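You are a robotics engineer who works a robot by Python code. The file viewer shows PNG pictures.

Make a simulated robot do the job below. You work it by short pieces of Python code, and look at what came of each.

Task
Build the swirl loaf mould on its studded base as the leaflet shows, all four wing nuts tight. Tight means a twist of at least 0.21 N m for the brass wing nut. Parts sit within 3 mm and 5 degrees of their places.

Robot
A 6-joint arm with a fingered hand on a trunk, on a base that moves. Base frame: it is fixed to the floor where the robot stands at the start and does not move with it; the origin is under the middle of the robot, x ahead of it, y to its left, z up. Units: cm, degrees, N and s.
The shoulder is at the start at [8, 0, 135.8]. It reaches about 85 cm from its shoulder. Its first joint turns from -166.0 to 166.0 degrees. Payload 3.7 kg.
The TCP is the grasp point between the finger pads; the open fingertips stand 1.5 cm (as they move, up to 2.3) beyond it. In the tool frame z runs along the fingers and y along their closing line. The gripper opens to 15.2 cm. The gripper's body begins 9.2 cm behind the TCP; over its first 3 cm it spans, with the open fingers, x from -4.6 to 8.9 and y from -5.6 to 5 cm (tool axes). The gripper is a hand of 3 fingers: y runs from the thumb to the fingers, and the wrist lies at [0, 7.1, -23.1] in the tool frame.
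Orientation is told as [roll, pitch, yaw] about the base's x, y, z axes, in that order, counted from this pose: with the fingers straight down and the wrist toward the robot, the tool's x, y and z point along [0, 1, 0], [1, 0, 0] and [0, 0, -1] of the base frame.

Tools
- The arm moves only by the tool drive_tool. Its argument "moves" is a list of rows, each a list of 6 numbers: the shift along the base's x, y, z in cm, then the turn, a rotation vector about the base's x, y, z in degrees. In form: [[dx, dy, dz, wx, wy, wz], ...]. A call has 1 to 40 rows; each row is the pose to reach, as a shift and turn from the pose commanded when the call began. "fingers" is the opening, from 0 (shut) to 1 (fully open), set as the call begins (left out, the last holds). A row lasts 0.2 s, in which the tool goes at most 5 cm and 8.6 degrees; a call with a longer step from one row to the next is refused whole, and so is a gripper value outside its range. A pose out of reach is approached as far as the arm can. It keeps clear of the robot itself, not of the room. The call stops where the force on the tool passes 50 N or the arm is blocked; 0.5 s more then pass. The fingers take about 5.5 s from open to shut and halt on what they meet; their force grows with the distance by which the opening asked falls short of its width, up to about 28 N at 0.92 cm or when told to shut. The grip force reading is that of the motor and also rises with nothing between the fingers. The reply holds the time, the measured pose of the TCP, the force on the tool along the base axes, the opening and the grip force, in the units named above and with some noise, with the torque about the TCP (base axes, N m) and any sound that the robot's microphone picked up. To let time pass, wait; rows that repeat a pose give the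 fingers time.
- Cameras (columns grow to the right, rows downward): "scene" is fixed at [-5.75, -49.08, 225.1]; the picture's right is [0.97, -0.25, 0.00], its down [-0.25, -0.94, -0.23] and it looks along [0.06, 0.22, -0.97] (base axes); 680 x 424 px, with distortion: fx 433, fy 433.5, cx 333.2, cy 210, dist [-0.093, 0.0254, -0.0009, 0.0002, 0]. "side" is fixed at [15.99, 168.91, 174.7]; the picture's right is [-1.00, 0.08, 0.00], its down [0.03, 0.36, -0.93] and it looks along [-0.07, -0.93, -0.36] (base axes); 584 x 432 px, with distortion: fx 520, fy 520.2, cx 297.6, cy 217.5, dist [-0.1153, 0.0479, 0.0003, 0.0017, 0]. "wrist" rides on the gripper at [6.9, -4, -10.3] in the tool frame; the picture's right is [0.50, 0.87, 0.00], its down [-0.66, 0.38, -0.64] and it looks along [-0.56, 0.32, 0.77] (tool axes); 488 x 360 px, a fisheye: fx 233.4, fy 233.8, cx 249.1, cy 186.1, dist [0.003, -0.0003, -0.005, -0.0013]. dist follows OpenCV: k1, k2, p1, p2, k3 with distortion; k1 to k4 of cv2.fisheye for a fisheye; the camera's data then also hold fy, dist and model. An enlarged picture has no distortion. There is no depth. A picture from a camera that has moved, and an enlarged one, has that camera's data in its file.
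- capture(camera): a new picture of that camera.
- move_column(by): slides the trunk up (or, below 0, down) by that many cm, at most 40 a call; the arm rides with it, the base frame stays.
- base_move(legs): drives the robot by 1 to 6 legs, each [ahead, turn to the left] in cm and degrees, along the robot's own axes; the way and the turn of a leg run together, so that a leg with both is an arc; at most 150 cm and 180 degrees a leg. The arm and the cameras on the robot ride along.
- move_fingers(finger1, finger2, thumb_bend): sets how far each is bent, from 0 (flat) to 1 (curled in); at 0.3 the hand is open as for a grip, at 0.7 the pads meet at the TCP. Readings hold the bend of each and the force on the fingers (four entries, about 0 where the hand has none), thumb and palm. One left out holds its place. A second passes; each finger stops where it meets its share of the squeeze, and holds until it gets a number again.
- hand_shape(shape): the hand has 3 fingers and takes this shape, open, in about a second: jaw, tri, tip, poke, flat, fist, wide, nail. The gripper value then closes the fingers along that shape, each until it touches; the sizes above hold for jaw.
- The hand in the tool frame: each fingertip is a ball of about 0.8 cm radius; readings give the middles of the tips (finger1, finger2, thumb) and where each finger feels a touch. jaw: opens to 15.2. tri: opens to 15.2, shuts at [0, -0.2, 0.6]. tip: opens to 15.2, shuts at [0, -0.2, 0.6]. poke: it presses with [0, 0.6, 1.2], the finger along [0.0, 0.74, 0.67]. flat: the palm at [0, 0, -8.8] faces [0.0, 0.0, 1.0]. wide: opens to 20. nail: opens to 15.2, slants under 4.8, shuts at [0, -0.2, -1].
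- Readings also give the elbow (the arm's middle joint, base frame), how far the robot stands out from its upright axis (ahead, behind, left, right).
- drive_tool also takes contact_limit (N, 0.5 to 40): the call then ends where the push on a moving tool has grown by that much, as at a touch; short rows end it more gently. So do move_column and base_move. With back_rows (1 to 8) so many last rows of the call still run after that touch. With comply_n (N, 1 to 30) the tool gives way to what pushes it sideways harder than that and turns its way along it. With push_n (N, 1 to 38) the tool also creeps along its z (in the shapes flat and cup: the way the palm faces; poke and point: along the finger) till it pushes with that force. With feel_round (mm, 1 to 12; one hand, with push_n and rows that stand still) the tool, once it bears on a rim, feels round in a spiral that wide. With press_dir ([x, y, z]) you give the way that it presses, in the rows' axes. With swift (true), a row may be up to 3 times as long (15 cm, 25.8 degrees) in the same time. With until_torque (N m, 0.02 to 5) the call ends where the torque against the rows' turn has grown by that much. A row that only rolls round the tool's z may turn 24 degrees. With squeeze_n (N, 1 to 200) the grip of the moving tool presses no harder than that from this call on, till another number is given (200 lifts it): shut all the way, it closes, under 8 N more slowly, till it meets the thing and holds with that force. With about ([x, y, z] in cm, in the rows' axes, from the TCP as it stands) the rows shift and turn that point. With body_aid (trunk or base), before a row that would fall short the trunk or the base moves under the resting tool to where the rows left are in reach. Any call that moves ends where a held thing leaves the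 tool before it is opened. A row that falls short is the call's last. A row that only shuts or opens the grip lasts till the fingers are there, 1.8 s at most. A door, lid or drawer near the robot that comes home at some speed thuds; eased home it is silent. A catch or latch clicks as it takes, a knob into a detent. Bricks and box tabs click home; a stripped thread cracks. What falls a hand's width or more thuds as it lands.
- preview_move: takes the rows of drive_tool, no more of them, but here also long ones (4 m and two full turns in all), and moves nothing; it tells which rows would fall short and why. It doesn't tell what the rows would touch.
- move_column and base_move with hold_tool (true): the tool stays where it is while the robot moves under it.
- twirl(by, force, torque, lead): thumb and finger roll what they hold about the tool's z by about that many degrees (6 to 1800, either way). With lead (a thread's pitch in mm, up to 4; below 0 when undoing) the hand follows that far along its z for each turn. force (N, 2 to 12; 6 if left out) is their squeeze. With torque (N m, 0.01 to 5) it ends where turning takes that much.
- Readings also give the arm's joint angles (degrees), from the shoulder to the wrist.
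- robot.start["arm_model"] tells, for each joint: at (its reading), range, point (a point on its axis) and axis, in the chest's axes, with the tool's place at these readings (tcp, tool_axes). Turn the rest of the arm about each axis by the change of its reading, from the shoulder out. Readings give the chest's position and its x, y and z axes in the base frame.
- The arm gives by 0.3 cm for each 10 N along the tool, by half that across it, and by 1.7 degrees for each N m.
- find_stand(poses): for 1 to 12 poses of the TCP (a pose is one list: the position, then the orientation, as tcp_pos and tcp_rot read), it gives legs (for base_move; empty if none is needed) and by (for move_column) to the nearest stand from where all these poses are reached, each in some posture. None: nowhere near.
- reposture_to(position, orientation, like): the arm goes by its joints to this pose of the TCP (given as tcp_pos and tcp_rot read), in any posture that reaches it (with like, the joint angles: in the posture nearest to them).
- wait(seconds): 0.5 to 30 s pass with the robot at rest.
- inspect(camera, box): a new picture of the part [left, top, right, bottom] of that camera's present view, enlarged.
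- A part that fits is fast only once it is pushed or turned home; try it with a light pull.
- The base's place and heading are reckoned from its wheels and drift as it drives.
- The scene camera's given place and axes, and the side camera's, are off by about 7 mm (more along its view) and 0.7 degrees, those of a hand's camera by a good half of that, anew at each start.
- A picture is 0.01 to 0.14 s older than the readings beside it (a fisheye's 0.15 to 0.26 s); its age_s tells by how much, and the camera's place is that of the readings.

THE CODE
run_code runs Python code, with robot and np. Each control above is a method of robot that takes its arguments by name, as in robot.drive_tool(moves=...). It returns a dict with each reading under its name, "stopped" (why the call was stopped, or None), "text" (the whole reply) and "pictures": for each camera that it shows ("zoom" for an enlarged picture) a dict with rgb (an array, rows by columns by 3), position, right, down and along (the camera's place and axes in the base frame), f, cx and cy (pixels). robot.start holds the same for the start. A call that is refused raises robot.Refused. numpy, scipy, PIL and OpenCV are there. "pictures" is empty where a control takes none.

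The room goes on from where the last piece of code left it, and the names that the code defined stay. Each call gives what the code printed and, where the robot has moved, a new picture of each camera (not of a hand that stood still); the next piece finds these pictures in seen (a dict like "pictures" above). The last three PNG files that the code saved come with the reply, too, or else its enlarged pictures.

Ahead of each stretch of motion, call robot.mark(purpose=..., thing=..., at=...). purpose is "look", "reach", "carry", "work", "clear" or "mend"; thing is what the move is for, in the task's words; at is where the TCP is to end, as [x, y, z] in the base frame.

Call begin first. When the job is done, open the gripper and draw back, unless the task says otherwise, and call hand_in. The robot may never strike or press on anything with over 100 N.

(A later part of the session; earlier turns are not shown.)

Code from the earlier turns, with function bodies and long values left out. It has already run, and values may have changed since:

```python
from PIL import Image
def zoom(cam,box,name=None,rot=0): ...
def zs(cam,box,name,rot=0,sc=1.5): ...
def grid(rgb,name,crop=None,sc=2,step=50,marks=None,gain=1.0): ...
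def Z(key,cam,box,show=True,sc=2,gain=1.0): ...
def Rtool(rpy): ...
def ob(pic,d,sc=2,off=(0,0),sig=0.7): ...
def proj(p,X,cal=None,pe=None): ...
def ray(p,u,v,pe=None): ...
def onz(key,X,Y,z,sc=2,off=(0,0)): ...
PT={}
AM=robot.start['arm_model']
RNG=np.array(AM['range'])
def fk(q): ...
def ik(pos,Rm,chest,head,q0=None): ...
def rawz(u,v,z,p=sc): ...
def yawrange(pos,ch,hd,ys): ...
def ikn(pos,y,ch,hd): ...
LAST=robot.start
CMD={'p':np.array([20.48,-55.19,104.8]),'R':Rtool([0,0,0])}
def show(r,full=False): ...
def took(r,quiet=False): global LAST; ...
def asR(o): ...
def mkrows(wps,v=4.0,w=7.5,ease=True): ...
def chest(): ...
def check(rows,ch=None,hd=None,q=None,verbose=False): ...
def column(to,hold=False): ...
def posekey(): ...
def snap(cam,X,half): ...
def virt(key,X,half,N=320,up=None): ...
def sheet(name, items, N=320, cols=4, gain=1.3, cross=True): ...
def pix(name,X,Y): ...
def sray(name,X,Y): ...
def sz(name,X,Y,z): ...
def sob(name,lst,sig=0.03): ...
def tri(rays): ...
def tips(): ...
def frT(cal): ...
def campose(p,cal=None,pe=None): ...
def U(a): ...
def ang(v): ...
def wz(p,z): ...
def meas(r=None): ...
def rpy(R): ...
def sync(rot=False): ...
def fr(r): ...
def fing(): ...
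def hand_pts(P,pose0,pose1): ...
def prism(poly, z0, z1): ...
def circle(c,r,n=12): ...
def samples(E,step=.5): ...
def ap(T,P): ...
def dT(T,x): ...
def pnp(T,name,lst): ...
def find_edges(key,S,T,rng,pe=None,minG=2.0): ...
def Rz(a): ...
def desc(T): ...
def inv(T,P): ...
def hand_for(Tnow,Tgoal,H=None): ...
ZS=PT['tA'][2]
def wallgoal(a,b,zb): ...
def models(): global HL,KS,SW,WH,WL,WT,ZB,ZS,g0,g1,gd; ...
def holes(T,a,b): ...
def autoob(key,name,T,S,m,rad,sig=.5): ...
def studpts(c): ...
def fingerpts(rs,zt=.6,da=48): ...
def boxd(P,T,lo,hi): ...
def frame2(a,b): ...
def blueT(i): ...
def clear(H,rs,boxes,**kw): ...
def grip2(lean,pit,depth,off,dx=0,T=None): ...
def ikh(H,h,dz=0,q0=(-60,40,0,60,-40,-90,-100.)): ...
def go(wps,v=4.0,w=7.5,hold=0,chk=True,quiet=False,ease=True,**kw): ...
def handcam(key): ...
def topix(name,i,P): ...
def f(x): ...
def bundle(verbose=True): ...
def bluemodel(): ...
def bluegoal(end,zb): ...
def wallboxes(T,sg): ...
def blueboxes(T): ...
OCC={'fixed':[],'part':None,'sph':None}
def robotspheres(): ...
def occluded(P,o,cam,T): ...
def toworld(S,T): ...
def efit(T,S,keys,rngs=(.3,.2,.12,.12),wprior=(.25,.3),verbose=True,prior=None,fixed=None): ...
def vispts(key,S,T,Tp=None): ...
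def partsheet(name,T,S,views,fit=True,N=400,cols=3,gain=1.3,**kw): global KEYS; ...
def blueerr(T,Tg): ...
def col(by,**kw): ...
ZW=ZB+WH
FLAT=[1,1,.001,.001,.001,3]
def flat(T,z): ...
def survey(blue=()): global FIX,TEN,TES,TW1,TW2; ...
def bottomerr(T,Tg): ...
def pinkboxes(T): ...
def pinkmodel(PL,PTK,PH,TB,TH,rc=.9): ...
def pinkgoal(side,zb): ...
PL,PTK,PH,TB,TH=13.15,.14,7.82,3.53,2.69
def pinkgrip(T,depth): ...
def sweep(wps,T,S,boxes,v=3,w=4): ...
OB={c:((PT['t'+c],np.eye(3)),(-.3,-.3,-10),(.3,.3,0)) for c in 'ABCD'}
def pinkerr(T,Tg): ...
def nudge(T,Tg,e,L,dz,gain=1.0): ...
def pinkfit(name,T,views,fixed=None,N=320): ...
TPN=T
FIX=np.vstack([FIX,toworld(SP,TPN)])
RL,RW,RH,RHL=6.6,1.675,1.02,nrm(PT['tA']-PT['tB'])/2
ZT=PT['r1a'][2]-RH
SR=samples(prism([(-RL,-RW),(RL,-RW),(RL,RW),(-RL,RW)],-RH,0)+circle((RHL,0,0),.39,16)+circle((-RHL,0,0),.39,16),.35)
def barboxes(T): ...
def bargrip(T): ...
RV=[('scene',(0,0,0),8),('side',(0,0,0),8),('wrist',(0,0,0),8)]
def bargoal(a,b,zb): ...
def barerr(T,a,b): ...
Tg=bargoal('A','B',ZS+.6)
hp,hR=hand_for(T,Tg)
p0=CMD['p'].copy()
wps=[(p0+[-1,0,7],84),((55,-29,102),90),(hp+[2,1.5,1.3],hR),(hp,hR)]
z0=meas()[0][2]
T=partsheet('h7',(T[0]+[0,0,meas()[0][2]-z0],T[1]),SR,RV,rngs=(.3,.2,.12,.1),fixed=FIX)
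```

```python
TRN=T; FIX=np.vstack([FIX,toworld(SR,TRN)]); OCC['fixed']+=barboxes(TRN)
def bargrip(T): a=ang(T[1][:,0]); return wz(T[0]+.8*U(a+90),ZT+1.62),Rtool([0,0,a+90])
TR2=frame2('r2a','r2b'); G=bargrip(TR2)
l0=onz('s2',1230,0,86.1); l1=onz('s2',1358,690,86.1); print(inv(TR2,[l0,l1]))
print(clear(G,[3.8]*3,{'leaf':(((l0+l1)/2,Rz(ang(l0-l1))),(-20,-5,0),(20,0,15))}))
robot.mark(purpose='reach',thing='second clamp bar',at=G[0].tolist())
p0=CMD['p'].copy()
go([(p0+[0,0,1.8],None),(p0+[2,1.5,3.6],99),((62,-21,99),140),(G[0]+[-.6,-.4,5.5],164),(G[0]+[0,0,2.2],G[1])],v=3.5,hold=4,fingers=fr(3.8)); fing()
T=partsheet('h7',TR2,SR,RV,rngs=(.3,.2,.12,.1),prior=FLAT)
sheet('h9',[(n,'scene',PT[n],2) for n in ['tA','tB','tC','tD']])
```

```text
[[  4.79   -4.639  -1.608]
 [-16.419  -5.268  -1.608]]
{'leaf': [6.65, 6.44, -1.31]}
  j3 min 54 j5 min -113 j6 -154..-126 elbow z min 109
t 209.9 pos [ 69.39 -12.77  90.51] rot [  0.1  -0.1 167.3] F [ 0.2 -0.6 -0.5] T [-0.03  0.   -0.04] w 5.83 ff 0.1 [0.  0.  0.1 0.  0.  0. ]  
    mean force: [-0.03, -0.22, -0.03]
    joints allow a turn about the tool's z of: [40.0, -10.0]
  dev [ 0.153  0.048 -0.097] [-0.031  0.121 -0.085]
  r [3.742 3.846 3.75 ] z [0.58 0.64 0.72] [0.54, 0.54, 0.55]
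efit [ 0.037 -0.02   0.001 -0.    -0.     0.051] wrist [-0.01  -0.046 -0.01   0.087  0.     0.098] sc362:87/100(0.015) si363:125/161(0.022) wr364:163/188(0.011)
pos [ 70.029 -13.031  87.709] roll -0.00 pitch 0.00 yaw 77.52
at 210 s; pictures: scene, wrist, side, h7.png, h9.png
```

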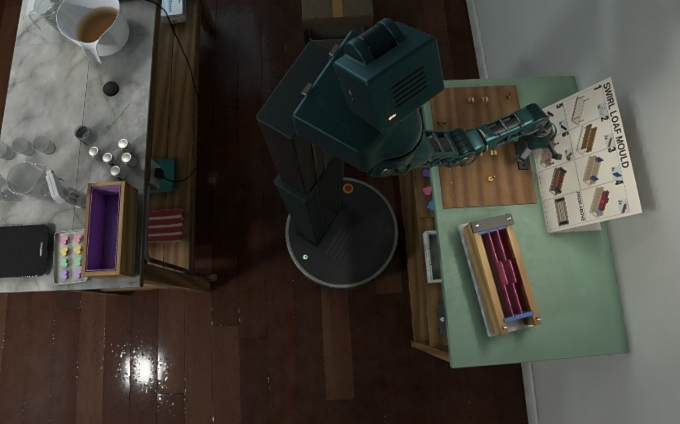

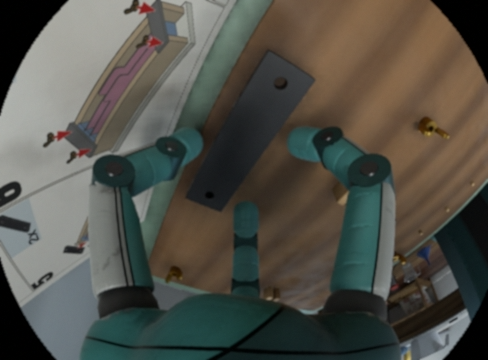

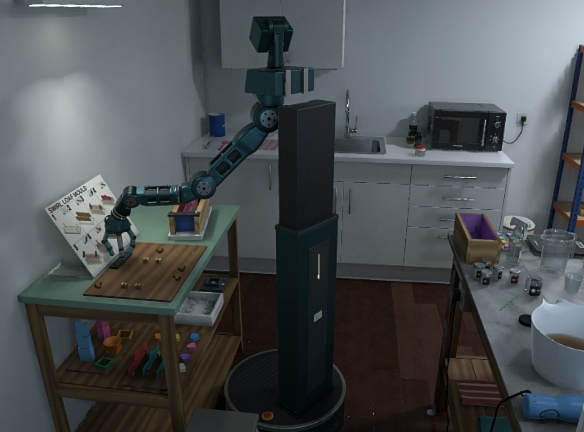

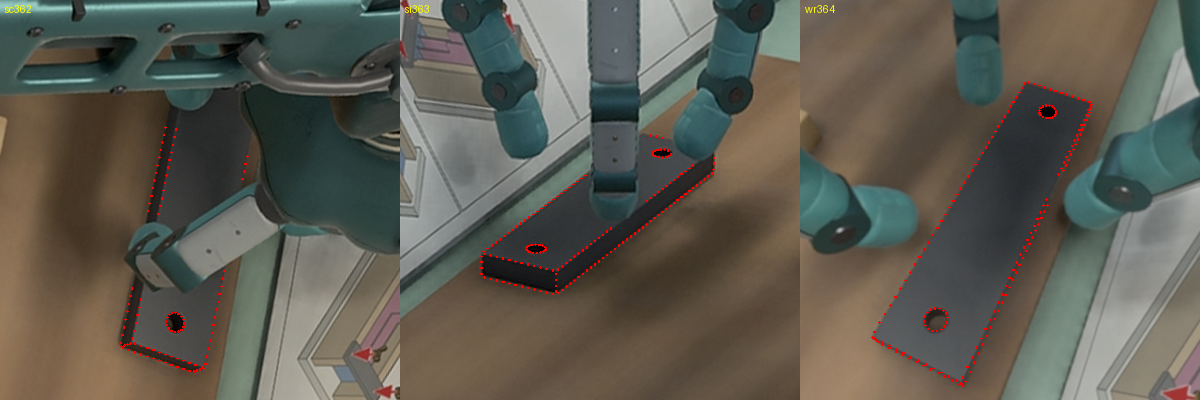

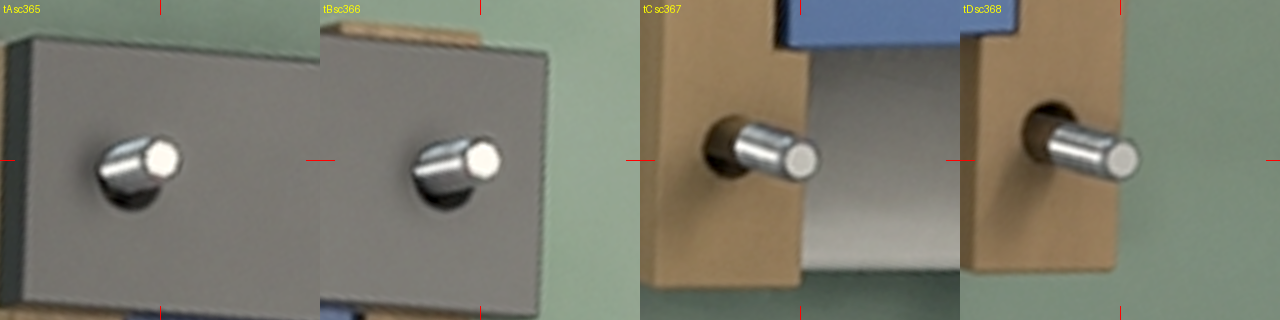

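```python
G=bargrip(T); H=handcam('wr364'); hp,hR=hand_for(H,G)
go([(hp+[0,0,1.2]+.1*U(167),hR),(hp+[0,0,.4]+.05*U(167),hR)],v=.7)
go([(hp-[0,0,.3]+.05*U(167),hR)],v=.12,contact_limit=2,ease=False); print(meas()[0]-G[0])
if LAST['stopped']: go([(CMD['p']-[0,0,.1],None)],hold=0,quiet=True)
took(robot.move_fingers(finger1=0.60,finger2=0.60,thumb_bend=0.615)); fing()
robot.mark(purpose='carry',thing='second clamp bar',at=[46.3,-65.3,98.2])
go([(CMD['p']+[0,0,1.2],None)],v=.3,hold=3); fing()
T=partsheet('h7',(T[0]+[0,0,.9],T[1]),SR,RV,rngs=(.8,.5,.3,.2,.12,.1)); print('bar top in tool',inv(meas(),T[0]))
```

```text
j3 min 51 j5 min -55 j6 -154..-153 elbow z min 116
t 211.1 pos [ 69.17 -12.9   88.57] rot [  0.1  -0.2 167.3] F [ 0.4  0.2 -0.4] T [ 0.01  0.01 -0.01] w 5.83 ff 0.1 [0.1 0.  0.  0.1 0.  0. ]  
    joints allow a turn about the tool's z of: [40.0, -10.0]
  dev [ 0.186  0.01  -0.107] [ 0.058  0.11  -0.112]
  j3 min 48 j5 min -52 j6 -153..-152 elbow z min 116
t 212.7 pos [ 69.16 -12.65  88.38] rot [  0.2  -0.2 167.3] F [-0.2 -0.2 -0.4] T [-0.01  0.03  0.04] w 5.83 ff 0.2 [0.5 0.1 0.  0.  0.  0. ] STOP stopped in row 5: the force on the tool changed by as much as was asked; the commanded pose now lies on the row's line, as far along as the tool got
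    touch: [[3.31, 1.95, 1.59], -, -]
    joints allow a turn about the tool's z of: [30.0, -10.0]
    stopped in row 5: the force on the tool changed by as much as was asked; the commanded pose now lies on the row's line, as far along as the tool got
  dev [0.203 0.115 0.372] [-0.052  0.144 -0.115]
  synced
[-0.084  0.088  0.007]
  j3 min 48 j5 min -50 j6 -152..-152 elbow z min 116
t 214.2 pos [ 69.07 -12.66  88.51] rot [  0.   -0.2 167.4] F [-0.7 -0.1  5.1] T [0.08 0.06 0.04] w 4.12 ff 9.1 [3.9 7.1 0.  0.1 7.5 0. ]  
    mean force: [-0.75, -0.63, 4.03]
    touch: [[3.1, 1.26, 1.02], [-3.05, 1.35, 1.2], [0.01, -2.29, 0.84]]
  r [3.576 3.455 2.9  ] z [0.71 0.76 0.78] [0.55, 0.56, 0.61]
  j3 min 47 j5 min -53 j6 -153..-152 elbow z min 116
t 215.9 pos [ 68.99 -12.8   89.46] rot [  0.1  -0.2 167.3] F [ 0.5  0.3 -0.3] T [ 0.04  0.03 -0.02] w 4.05 ff 10.4 [4.9 5.  0.1 0.  9.9 0.1]  
    mean force: [0.0, 0.33, -0.1]
    touch: [[3.25, 1.17, 0.73], [-3.12, 1.18, 0.87], [-0.06, -2.14, 0.7]]
    joints allow a turn about the tool's z of: [40.0, -10.0]
  dev [-0.236  0.024 -0.011] [ 0.038  0.149 -0.091]
  r [3.595 3.602 2.75 ] z [0.82 0.68 0.61] [0.55, 0.55, 0.6]
efit [-0.429  0.13  -0.016 -1.07  -2.588 -0.509] wrist [-0.025 -0.065  0.064  0.033 -0.039  0.024] sc369:91/95(0.011) si370:102/121(0.009) wr371:150/175(0.013)
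pos [ 69.6   -12.9    88.592] roll -2.76 pitch 0.47 yaw 77.00
bar top in tool [ 0.003 -0.692  0.817]
at 216 s; pictures: scene, wrist, side, h7.png
```

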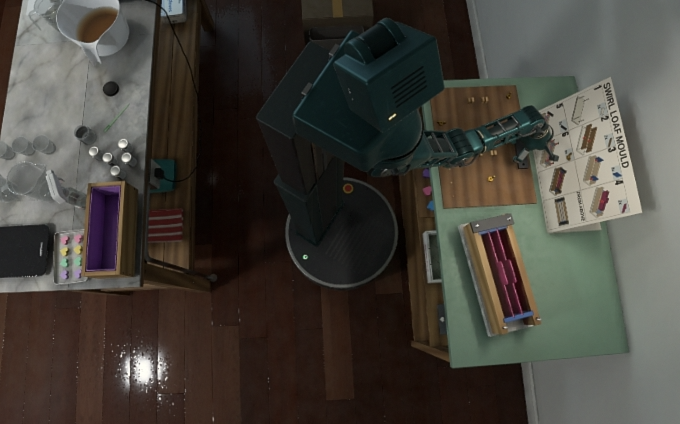

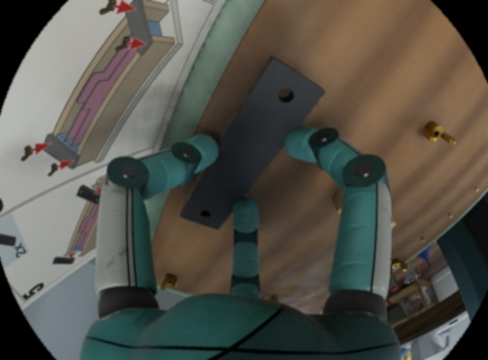

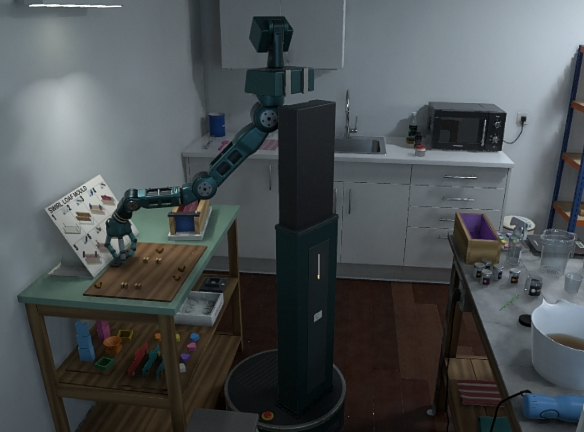

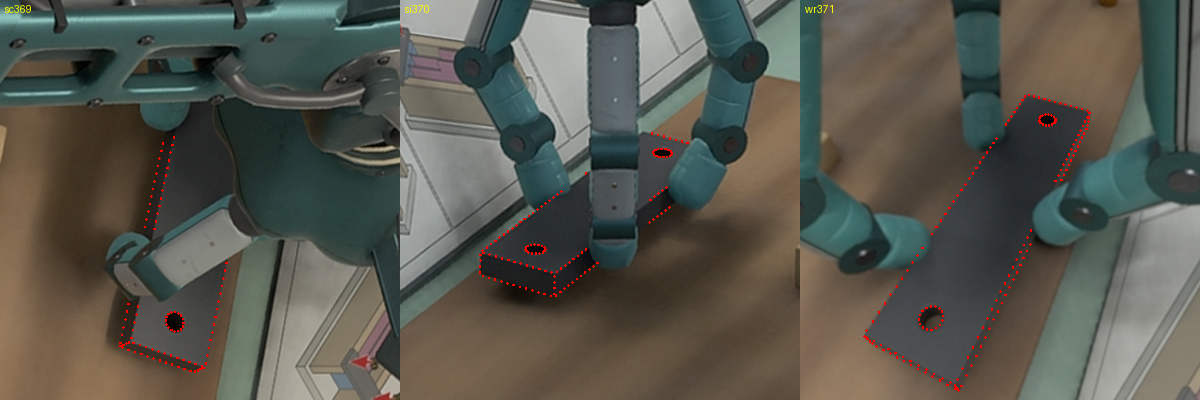

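```python
H0=(CMD['p'].copy(),CMD['R'].copy()); t0=inv(handcam('wr371'),T[0])
go([(H0[0]+[-2,-4,2.5],160)],v=1.5,w=3,hold=2); fing()
H1=(CMD['p'].copy(),CMD['R'].copy())
T=partsheet('h6',(hand_pts(T[0],H0,H1),H1[1]@H0[1].T@T[1]),SR,RV,rngs=(.5,.3,.2,.12,.1)); t1=inv(handcam(KEYS[2]),T[0]); print(t0,t1)
if abs(t1[2]-t0[2])<.06:
    Tg=bargoal('C','D',ZS+.6); hp,hR=hand_for(T,Tg); print(hp,rpy(hR))
    OB['rN']=barboxes(TRN)[0]
    wps=[((63,-27,100),148),((55,-49,104),115),(hp+[1.5,3,1.6],hR),(hp,hR)]
    assert sweep(wps,T,SR,OB)>.5
    go(wps,v=3,w=5,hold=4); fing()
    T=partsheet('h7',Tg,SR,RV,rngs=(.5,.3,.2,.12,.1),fixed=FIX); e=barerr(T,'C','D')
```

```text
j3 min 53 j5 min -64 j6 -153..-152 elbow z min 114
t 217.4 pos [ 67.02 -16.68  91.91] rot [ -0.1   0.2 160.1] F [0.  0.2 0. ] T [-0.04  0.04  0.01] w 4.05 ff 10.1 [4.8 5.1 0.1 0.  9.9 0. ]  
    mean force: [-0.58, -0.15, -0.23]
    touch: [[3.16, 1.15, 0.7], [-3.11, 1.14, 0.77], [0.0, -2.18, 0.66]]
    joints allow a turn about the tool's z of: [70.0, -10.0]
  dev [-0.205  0.046  0.01 ] [ 0.056 -0.218  0.058]
  r [3.595 3.602 2.75 ] z [0.82 0.68 0.61] [0.55, 0.55, 0.6]
efit [-0.011  0.001  0.08   0.068 -0.287  0.148] wrist [ 0.086  0.027  0.131  0.059 -0.049 -0.002] sc372:89/99(0.008) si373:93/128(0.016) wr374:149/177(0.013)
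pos [ 67.568 -16.954  91.172] roll -3.00 pitch 0.23 yaw 69.66
[ 0.037 -0.576  0.806] [ 0.051 -0.572  0.805]
[ 46.33  -65.507 101.041] [-0.251 -3.003 87.981]
{'A': 12.65, 'B': 3.25, 'C': 1.23, 'D': 1.24, 'w1': 2.74, 'w2': 2.74, 'eN': 4.89, 'eS': 2.74, 'p1': 2.92, 'p2': 2.99, 'rN': 2.86}
  j3 min 62 j5 min -91 j6 -158..-139 elbow z min 113
t 223.1 pos [ 46.23 -65.41 101.03] rot [-0.4 -2.9 87.8] F [ 0.4 -0.8 -0.4] T [ 0.04 -0.01 -0.02] w 4.05 ff 9.9 [4.9 5.  0.  0.  9.9 0. ]  
    mean force: [-0.01, 0.08, -0.86]
    touch: [[3.21, 1.18, 0.76], [-3.15, 1.3, 0.78], [-0.02, -2.26, 0.63]]
    joints allow a turn about the tool's z of: [50.0, -30.0]
  dev [-0.17   0.079  0.044] [-0.124 -0.086 -0.193]
  r [3.595 3.602 2.75 ] z [0.82 0.68 0.61] [0.55, 0.55, 0.6]
efit [-0.154 -0.104  0.111 -0.248  0.363 -0.212] wrist [ 0.006 -0.117  0.201  0.034  0.109 -0.074] sc375:75/82(0.021) si376:88/129(0.023) wr377:149/180(0.017) wr377f:270/347(0.015)
pos [ 46.13  -66.013 100.379] roll -0.26 pitch 0.35 yaw -2.57
  hole-stud [[-0.159, -0.089, 0.742], [-0.162, -0.128, 0.672]]
at 223 s; pictures: scene, wrist, side, h6.png, h7.png
```

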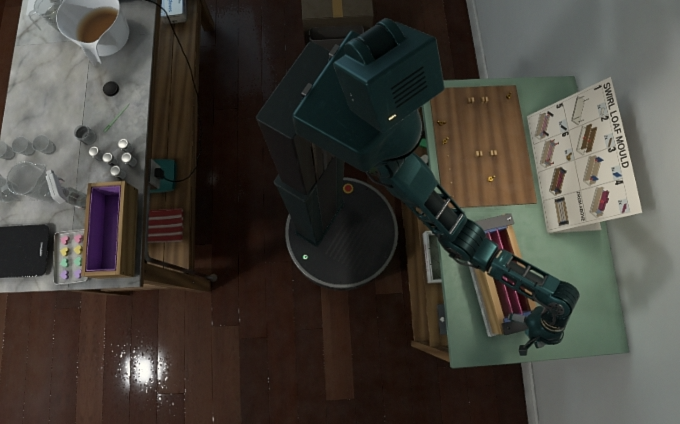

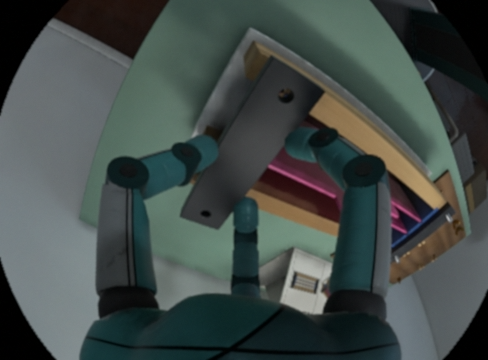

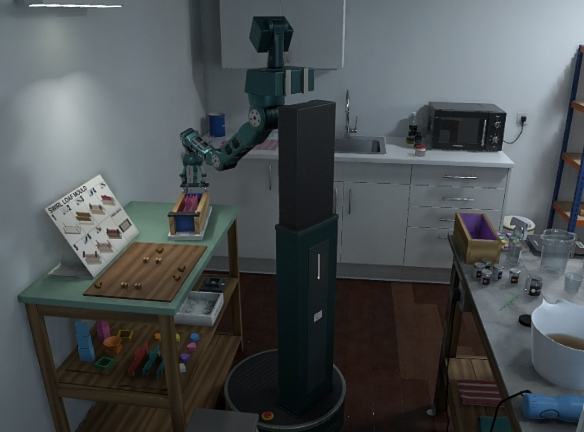

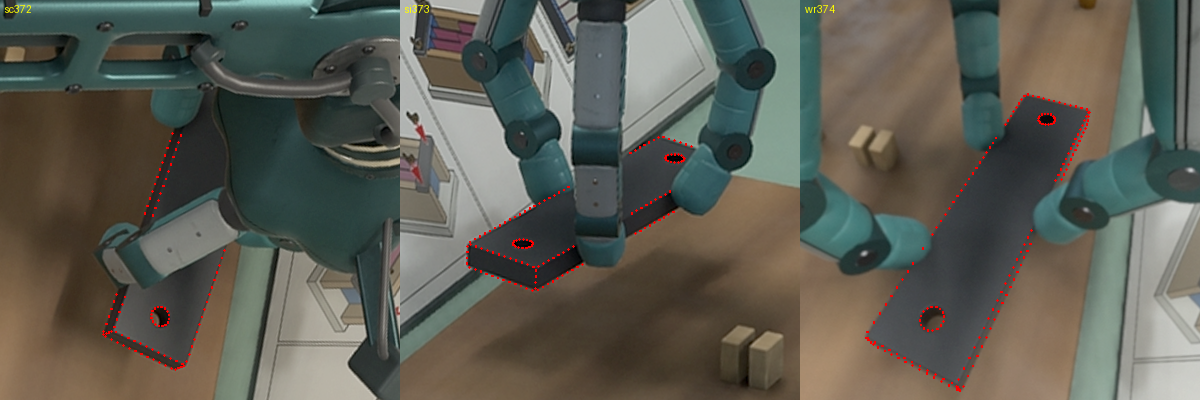

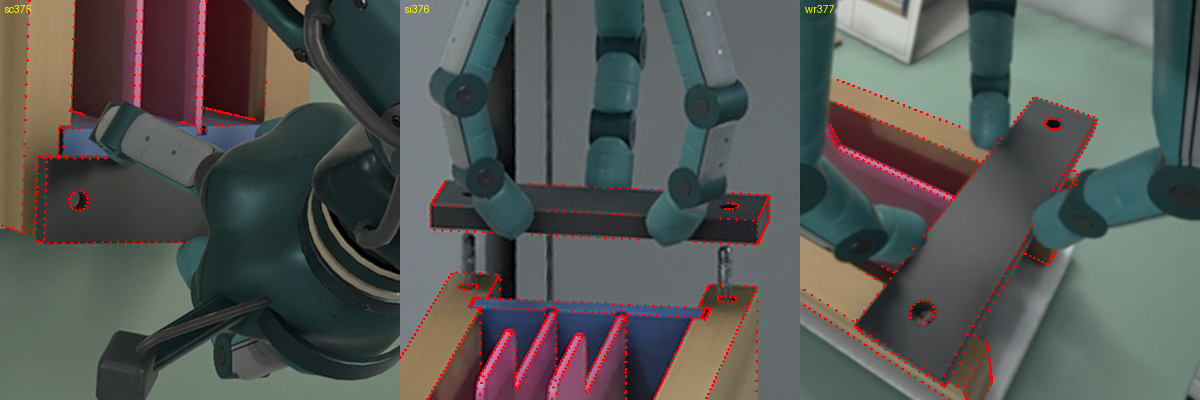

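```python
d=-e.mean(0)*[.9,.9,0]-[0,0,.4]
go([(CMD['p']+d,None)],v=.4,hold=3)
T=partsheet('h6',(T[0]+d,T[1]),SR,RV,rngs=(.3,.2,.12,.1),fixed=FIX); e=barerr(T,'C','D')
if abs(e[:,:2]).max()<.11:
    z0=meas()[0][2]; col(-(T[0][2]-RH-ZW)-.02,contact_limit=3); fing()
    T=partsheet('h7',(T[0]+[0,0,meas()[0][2]-z0],T[1]),SR,RV,rngs=(.3,.2,.12,.1),fixed=FIX); e=barerr(T,'C','D'); print(T[0][2]-RH-ZW)
    if T[0][2]-RH-ZW<.2:
        robot.mark(purpose='clear',thing='second clamp bar',at=(CMD['p']+[0,0,4]).tolist())
        go([(CMD['p']+[0,0,.1],None)],fingers=fr(4.1),hold=2); fing()
```

```text
j3 min 61 j5 min -79 j6 -140..-139 elbow z min 120
t 224.2 pos [ 46.34 -65.43 100.61] rot [-0.4 -2.9 87.8] F [-0.3  0.1 -0.8] T [0.03 0.   0.02] w 4.05 ff 9.5 [4.8 5.1 0.1 0.  9.9 0. ]  
    mean force: [-0.17, -0.13, -0.45]
    touch: [[3.22, 1.21, 0.66], [-3.14, 1.18, 0.73], [0.03, -2.26, 0.7]]
    joints allow a turn about the tool's z of: [50.0, -30.0]
  dev [-0.192  0.013  0.036] [-0.158 -0.051 -0.149]
efit [-0.022 -0.034  0.005  0.636 -0.157 -0.068] wrist [ 0.031 -0.087  0.14  -0.028  0.158 -0.169] sc378:72/81(0.017) si379:104/130(0.019) wr380:139/177(0.021) wr380f:269/355(0.018)
pos [ 46.252 -65.949  99.984] roll 0.38 pitch 0.22 yaw -2.64
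  hole-stud [[-0.034, -0.008, 0.335], [-0.037, -0.059, 0.289]]
t 226.2 pos [ 46.34 -65.44  98.32] rot [-0.4 -2.9 87.8] F [-0.3 -0.8 -0.7] T [ 0.01 -0.01 -0.05] w 4.05 ff 9.7 [4.8 5.  0.1 0.1 9.9 0. ]  
    touch: [[3.16, 1.16, 0.69], [-3.07, 1.21, 0.81], [-0.04, -2.25, 0.73]]
  r [3.595 3.602 2.75 ] z [0.82 0.68 0.61] [0.55, 0.55, 0.6]
efit [ 0.029 -0.04   0.033 -0.098  0.028  0.026] wrist [ 0.039  0.025  0.284 -0.006  0.018 -0.102] sc381:69/78(0.024) si382:92/126(0.019) wr383:134/177(0.020) wr383f:327/393(0.016)
pos [ 46.281 -65.989  97.617] roll 0.28 pitch 0.25 yaw -2.61
  hole-stud [[-0.006, -0.053, -2.03], [-0.009, -0.098, -2.081]]
0.09129765236988874
  j3 min 62 j5 min -79 j6 -140..-140 elbow z min 117
t 227.3 pos [ 46.23 -65.37  98.31] rot [-0.3 -2.8 87.8] F [-0.6  0.3 -0.5] T [ 0.02  0.   -0.03] w 6.42 ff 0.0 [0.  0.  0.  0.1 0.  0. ]  
    mean force: [-0.25, 0.41, -0.24]
    joints allow a turn about the tool's z of: [50.0, -30.0]
  dev [-0.239 -0.018  0.071] [-0.211 -0.008 -0.166]
  r [4.402 4.353 3.96 ] z [0.63 0.72 0.64] [0.51, 0.52, 0.54]
at 227 s; pictures: scene, wrist, side, h6.png, h7.png
```

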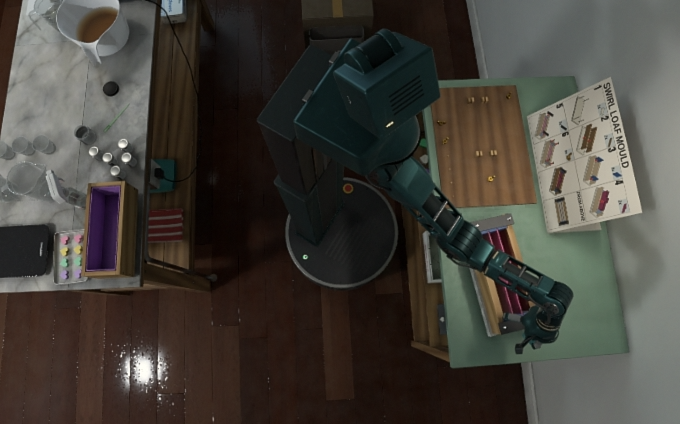

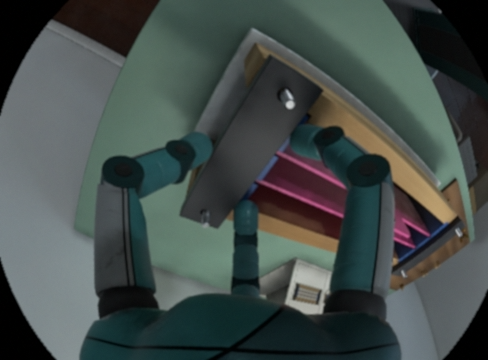

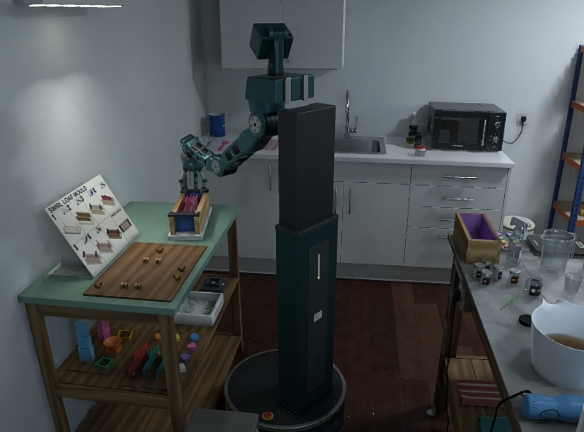

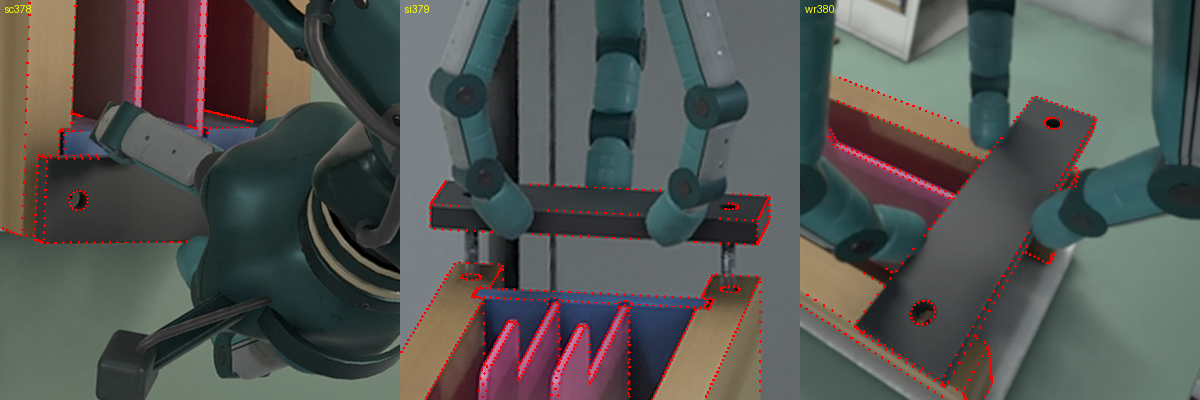

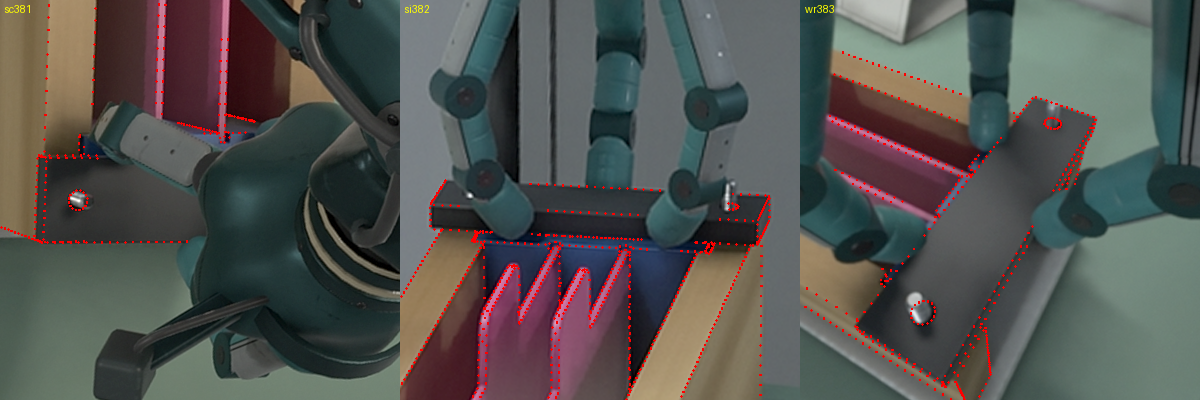

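```python
TRS=T; FIX=np.vstack([FIX,toworld(SR,TRS)]); OCC['fixed']+=barboxes(TRS); OCC['part']=None
import inspect as _i
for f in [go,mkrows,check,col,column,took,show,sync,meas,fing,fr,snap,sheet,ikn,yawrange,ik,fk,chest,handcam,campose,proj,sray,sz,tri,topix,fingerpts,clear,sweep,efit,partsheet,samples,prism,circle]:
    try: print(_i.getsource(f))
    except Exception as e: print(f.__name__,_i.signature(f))
print({k:np.round(v,2) for k,v in PT.items()})
print(LAST['text'])
```

```text
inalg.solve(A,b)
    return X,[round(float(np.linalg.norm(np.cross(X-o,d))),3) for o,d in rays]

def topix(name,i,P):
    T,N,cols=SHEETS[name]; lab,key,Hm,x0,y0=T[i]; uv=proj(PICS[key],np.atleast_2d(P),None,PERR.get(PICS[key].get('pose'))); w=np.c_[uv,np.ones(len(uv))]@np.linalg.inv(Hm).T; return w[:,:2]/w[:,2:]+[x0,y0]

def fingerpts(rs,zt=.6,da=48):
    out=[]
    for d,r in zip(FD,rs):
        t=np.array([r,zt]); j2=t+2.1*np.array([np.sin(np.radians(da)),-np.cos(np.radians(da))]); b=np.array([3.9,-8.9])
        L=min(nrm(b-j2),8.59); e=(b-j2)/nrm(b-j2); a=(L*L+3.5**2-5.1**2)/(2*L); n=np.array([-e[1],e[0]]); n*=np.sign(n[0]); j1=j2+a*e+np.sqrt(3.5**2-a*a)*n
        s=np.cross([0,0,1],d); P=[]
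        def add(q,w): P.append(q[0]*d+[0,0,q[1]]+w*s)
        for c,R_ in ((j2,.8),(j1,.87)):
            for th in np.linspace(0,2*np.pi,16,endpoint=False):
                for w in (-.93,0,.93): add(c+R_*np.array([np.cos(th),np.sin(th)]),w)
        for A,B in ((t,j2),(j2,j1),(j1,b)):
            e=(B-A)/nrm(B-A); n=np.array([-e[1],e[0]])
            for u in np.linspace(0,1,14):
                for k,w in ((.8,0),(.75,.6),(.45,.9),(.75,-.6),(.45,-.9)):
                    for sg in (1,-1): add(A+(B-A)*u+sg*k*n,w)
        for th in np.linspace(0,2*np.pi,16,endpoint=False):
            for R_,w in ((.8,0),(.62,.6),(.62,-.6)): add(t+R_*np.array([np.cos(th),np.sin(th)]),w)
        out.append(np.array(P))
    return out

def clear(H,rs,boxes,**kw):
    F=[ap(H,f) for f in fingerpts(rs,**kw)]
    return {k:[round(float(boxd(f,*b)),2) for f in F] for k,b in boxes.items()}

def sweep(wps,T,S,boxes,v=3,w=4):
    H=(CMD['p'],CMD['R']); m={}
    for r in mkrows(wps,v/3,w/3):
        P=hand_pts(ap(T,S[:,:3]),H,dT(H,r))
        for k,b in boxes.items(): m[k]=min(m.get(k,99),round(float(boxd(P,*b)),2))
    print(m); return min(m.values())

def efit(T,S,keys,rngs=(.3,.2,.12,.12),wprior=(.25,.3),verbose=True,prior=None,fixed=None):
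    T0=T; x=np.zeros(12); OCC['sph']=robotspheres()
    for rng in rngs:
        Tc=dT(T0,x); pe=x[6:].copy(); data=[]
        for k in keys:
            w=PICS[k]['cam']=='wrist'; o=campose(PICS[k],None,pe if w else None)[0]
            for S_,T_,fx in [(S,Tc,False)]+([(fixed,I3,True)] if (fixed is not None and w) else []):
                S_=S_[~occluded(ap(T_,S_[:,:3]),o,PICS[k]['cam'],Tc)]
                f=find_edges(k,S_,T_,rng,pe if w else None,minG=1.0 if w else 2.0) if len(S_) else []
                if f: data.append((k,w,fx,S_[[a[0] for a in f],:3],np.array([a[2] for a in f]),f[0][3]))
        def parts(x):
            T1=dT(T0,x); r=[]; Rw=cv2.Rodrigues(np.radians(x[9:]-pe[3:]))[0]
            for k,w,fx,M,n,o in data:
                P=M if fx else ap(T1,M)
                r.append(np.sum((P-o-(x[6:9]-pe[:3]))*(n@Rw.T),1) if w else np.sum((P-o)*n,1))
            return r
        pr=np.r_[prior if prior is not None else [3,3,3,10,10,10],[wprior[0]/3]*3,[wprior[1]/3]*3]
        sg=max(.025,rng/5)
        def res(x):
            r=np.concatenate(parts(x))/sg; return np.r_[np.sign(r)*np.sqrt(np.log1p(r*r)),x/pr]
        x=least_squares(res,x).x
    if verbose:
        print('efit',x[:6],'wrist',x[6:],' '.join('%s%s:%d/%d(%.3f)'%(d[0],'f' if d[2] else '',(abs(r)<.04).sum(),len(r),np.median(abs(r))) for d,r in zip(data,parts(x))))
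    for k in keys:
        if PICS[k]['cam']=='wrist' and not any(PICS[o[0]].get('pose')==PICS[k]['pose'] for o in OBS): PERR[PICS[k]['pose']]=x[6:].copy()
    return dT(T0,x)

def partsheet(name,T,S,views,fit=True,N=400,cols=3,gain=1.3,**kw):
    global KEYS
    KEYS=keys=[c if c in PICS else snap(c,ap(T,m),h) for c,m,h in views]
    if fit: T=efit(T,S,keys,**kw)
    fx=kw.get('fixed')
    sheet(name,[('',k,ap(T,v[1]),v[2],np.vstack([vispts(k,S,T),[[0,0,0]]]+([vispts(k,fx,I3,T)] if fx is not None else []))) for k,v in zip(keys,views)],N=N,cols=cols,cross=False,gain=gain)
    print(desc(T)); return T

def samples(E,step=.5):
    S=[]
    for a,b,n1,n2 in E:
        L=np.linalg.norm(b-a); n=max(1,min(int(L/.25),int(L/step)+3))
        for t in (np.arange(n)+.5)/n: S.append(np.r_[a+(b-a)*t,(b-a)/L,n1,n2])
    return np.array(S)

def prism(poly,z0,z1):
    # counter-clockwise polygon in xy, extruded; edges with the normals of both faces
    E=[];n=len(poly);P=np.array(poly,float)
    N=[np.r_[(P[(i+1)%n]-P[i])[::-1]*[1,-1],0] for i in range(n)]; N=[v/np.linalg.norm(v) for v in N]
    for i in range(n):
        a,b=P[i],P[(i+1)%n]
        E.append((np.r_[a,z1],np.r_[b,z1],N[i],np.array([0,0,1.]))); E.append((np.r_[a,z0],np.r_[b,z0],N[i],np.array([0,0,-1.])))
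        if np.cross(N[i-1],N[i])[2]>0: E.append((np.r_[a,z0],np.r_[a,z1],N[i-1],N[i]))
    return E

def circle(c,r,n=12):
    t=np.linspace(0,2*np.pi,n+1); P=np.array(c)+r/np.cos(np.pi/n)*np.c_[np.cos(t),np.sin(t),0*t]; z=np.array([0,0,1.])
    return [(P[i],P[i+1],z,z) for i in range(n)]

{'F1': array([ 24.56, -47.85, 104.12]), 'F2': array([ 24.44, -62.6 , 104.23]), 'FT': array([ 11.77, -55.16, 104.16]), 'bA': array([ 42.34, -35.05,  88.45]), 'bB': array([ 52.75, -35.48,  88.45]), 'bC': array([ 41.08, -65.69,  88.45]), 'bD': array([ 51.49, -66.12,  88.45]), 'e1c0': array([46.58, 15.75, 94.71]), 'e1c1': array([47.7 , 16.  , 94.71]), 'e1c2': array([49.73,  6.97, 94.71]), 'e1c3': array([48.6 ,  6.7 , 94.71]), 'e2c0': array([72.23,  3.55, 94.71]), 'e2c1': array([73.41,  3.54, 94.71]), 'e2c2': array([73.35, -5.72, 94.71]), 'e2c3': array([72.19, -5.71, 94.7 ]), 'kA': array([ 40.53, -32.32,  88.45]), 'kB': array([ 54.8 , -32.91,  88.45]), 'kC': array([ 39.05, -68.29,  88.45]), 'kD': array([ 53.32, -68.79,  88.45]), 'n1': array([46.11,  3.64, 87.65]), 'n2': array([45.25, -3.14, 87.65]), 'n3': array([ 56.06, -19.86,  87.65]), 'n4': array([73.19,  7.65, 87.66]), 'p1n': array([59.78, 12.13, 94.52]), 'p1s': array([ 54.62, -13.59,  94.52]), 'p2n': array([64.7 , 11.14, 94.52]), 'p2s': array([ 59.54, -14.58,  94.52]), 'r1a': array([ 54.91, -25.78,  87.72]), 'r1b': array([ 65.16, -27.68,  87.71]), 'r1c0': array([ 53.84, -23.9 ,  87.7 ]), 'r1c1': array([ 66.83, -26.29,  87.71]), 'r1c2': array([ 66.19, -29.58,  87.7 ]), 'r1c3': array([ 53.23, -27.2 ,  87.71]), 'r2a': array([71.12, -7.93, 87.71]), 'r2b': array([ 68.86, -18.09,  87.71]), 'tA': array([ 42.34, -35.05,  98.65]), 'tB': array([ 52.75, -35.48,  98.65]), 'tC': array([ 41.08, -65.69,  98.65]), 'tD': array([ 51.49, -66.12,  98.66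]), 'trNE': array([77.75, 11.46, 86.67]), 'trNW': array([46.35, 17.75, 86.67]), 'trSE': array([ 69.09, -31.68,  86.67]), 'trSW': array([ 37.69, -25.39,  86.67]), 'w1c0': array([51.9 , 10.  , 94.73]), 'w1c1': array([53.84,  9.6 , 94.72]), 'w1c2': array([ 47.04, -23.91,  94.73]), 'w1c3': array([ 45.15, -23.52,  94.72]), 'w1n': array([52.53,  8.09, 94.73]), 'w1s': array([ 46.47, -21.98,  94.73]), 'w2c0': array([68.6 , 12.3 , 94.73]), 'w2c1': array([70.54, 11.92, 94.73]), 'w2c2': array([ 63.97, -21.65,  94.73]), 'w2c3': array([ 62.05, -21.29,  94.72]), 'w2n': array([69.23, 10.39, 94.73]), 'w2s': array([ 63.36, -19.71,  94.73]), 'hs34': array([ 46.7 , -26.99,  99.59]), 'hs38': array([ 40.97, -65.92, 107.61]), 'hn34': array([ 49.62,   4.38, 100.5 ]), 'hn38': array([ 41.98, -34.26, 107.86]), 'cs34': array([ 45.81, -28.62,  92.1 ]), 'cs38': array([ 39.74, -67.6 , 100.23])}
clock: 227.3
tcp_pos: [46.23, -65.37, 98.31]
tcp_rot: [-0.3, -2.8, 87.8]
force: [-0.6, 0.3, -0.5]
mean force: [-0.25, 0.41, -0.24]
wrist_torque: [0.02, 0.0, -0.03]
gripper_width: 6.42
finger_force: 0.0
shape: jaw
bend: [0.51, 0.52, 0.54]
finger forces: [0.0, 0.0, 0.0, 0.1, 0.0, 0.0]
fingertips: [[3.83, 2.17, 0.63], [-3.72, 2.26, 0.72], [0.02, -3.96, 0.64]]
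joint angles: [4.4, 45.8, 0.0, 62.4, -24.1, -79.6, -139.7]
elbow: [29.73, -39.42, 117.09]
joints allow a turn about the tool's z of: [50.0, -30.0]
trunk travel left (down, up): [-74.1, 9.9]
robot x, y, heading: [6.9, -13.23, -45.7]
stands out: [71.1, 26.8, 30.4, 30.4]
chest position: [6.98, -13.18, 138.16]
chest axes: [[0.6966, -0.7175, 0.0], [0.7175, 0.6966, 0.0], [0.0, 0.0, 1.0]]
at 227 s; pictures: none, as the robot has not moved
```

```python
sheet('nuts',[(n,c,PT[n],2.5) for c in('scene','side') for n in('n1','n2','n3','n4')],N=380,cols=4)
sheet('leaf',[('leaf','scene',[78,-18,95],20)],N=1000,cols=1,cross=False,gain=1.0)
Image.fromarray(robot.capture(camera='scene')['pictures']['scene']['rgb']).resize((1360,848)).save('sc.png')
print(RNG, AM.keys())
```

```text
[[-164.  164.]
 [ -66.  124.]
 [   0.    0.]
 [   2.  147.]
 [-164.  164.]
 [-115.   55.]
 [-172.  172.]] dict_keys(['at', 'range', 'point', 'axis', 'slides', 'tcp', 'tool_axes'])
at 227 s; pictures: nuts.png, leaf.png, sc.png
```

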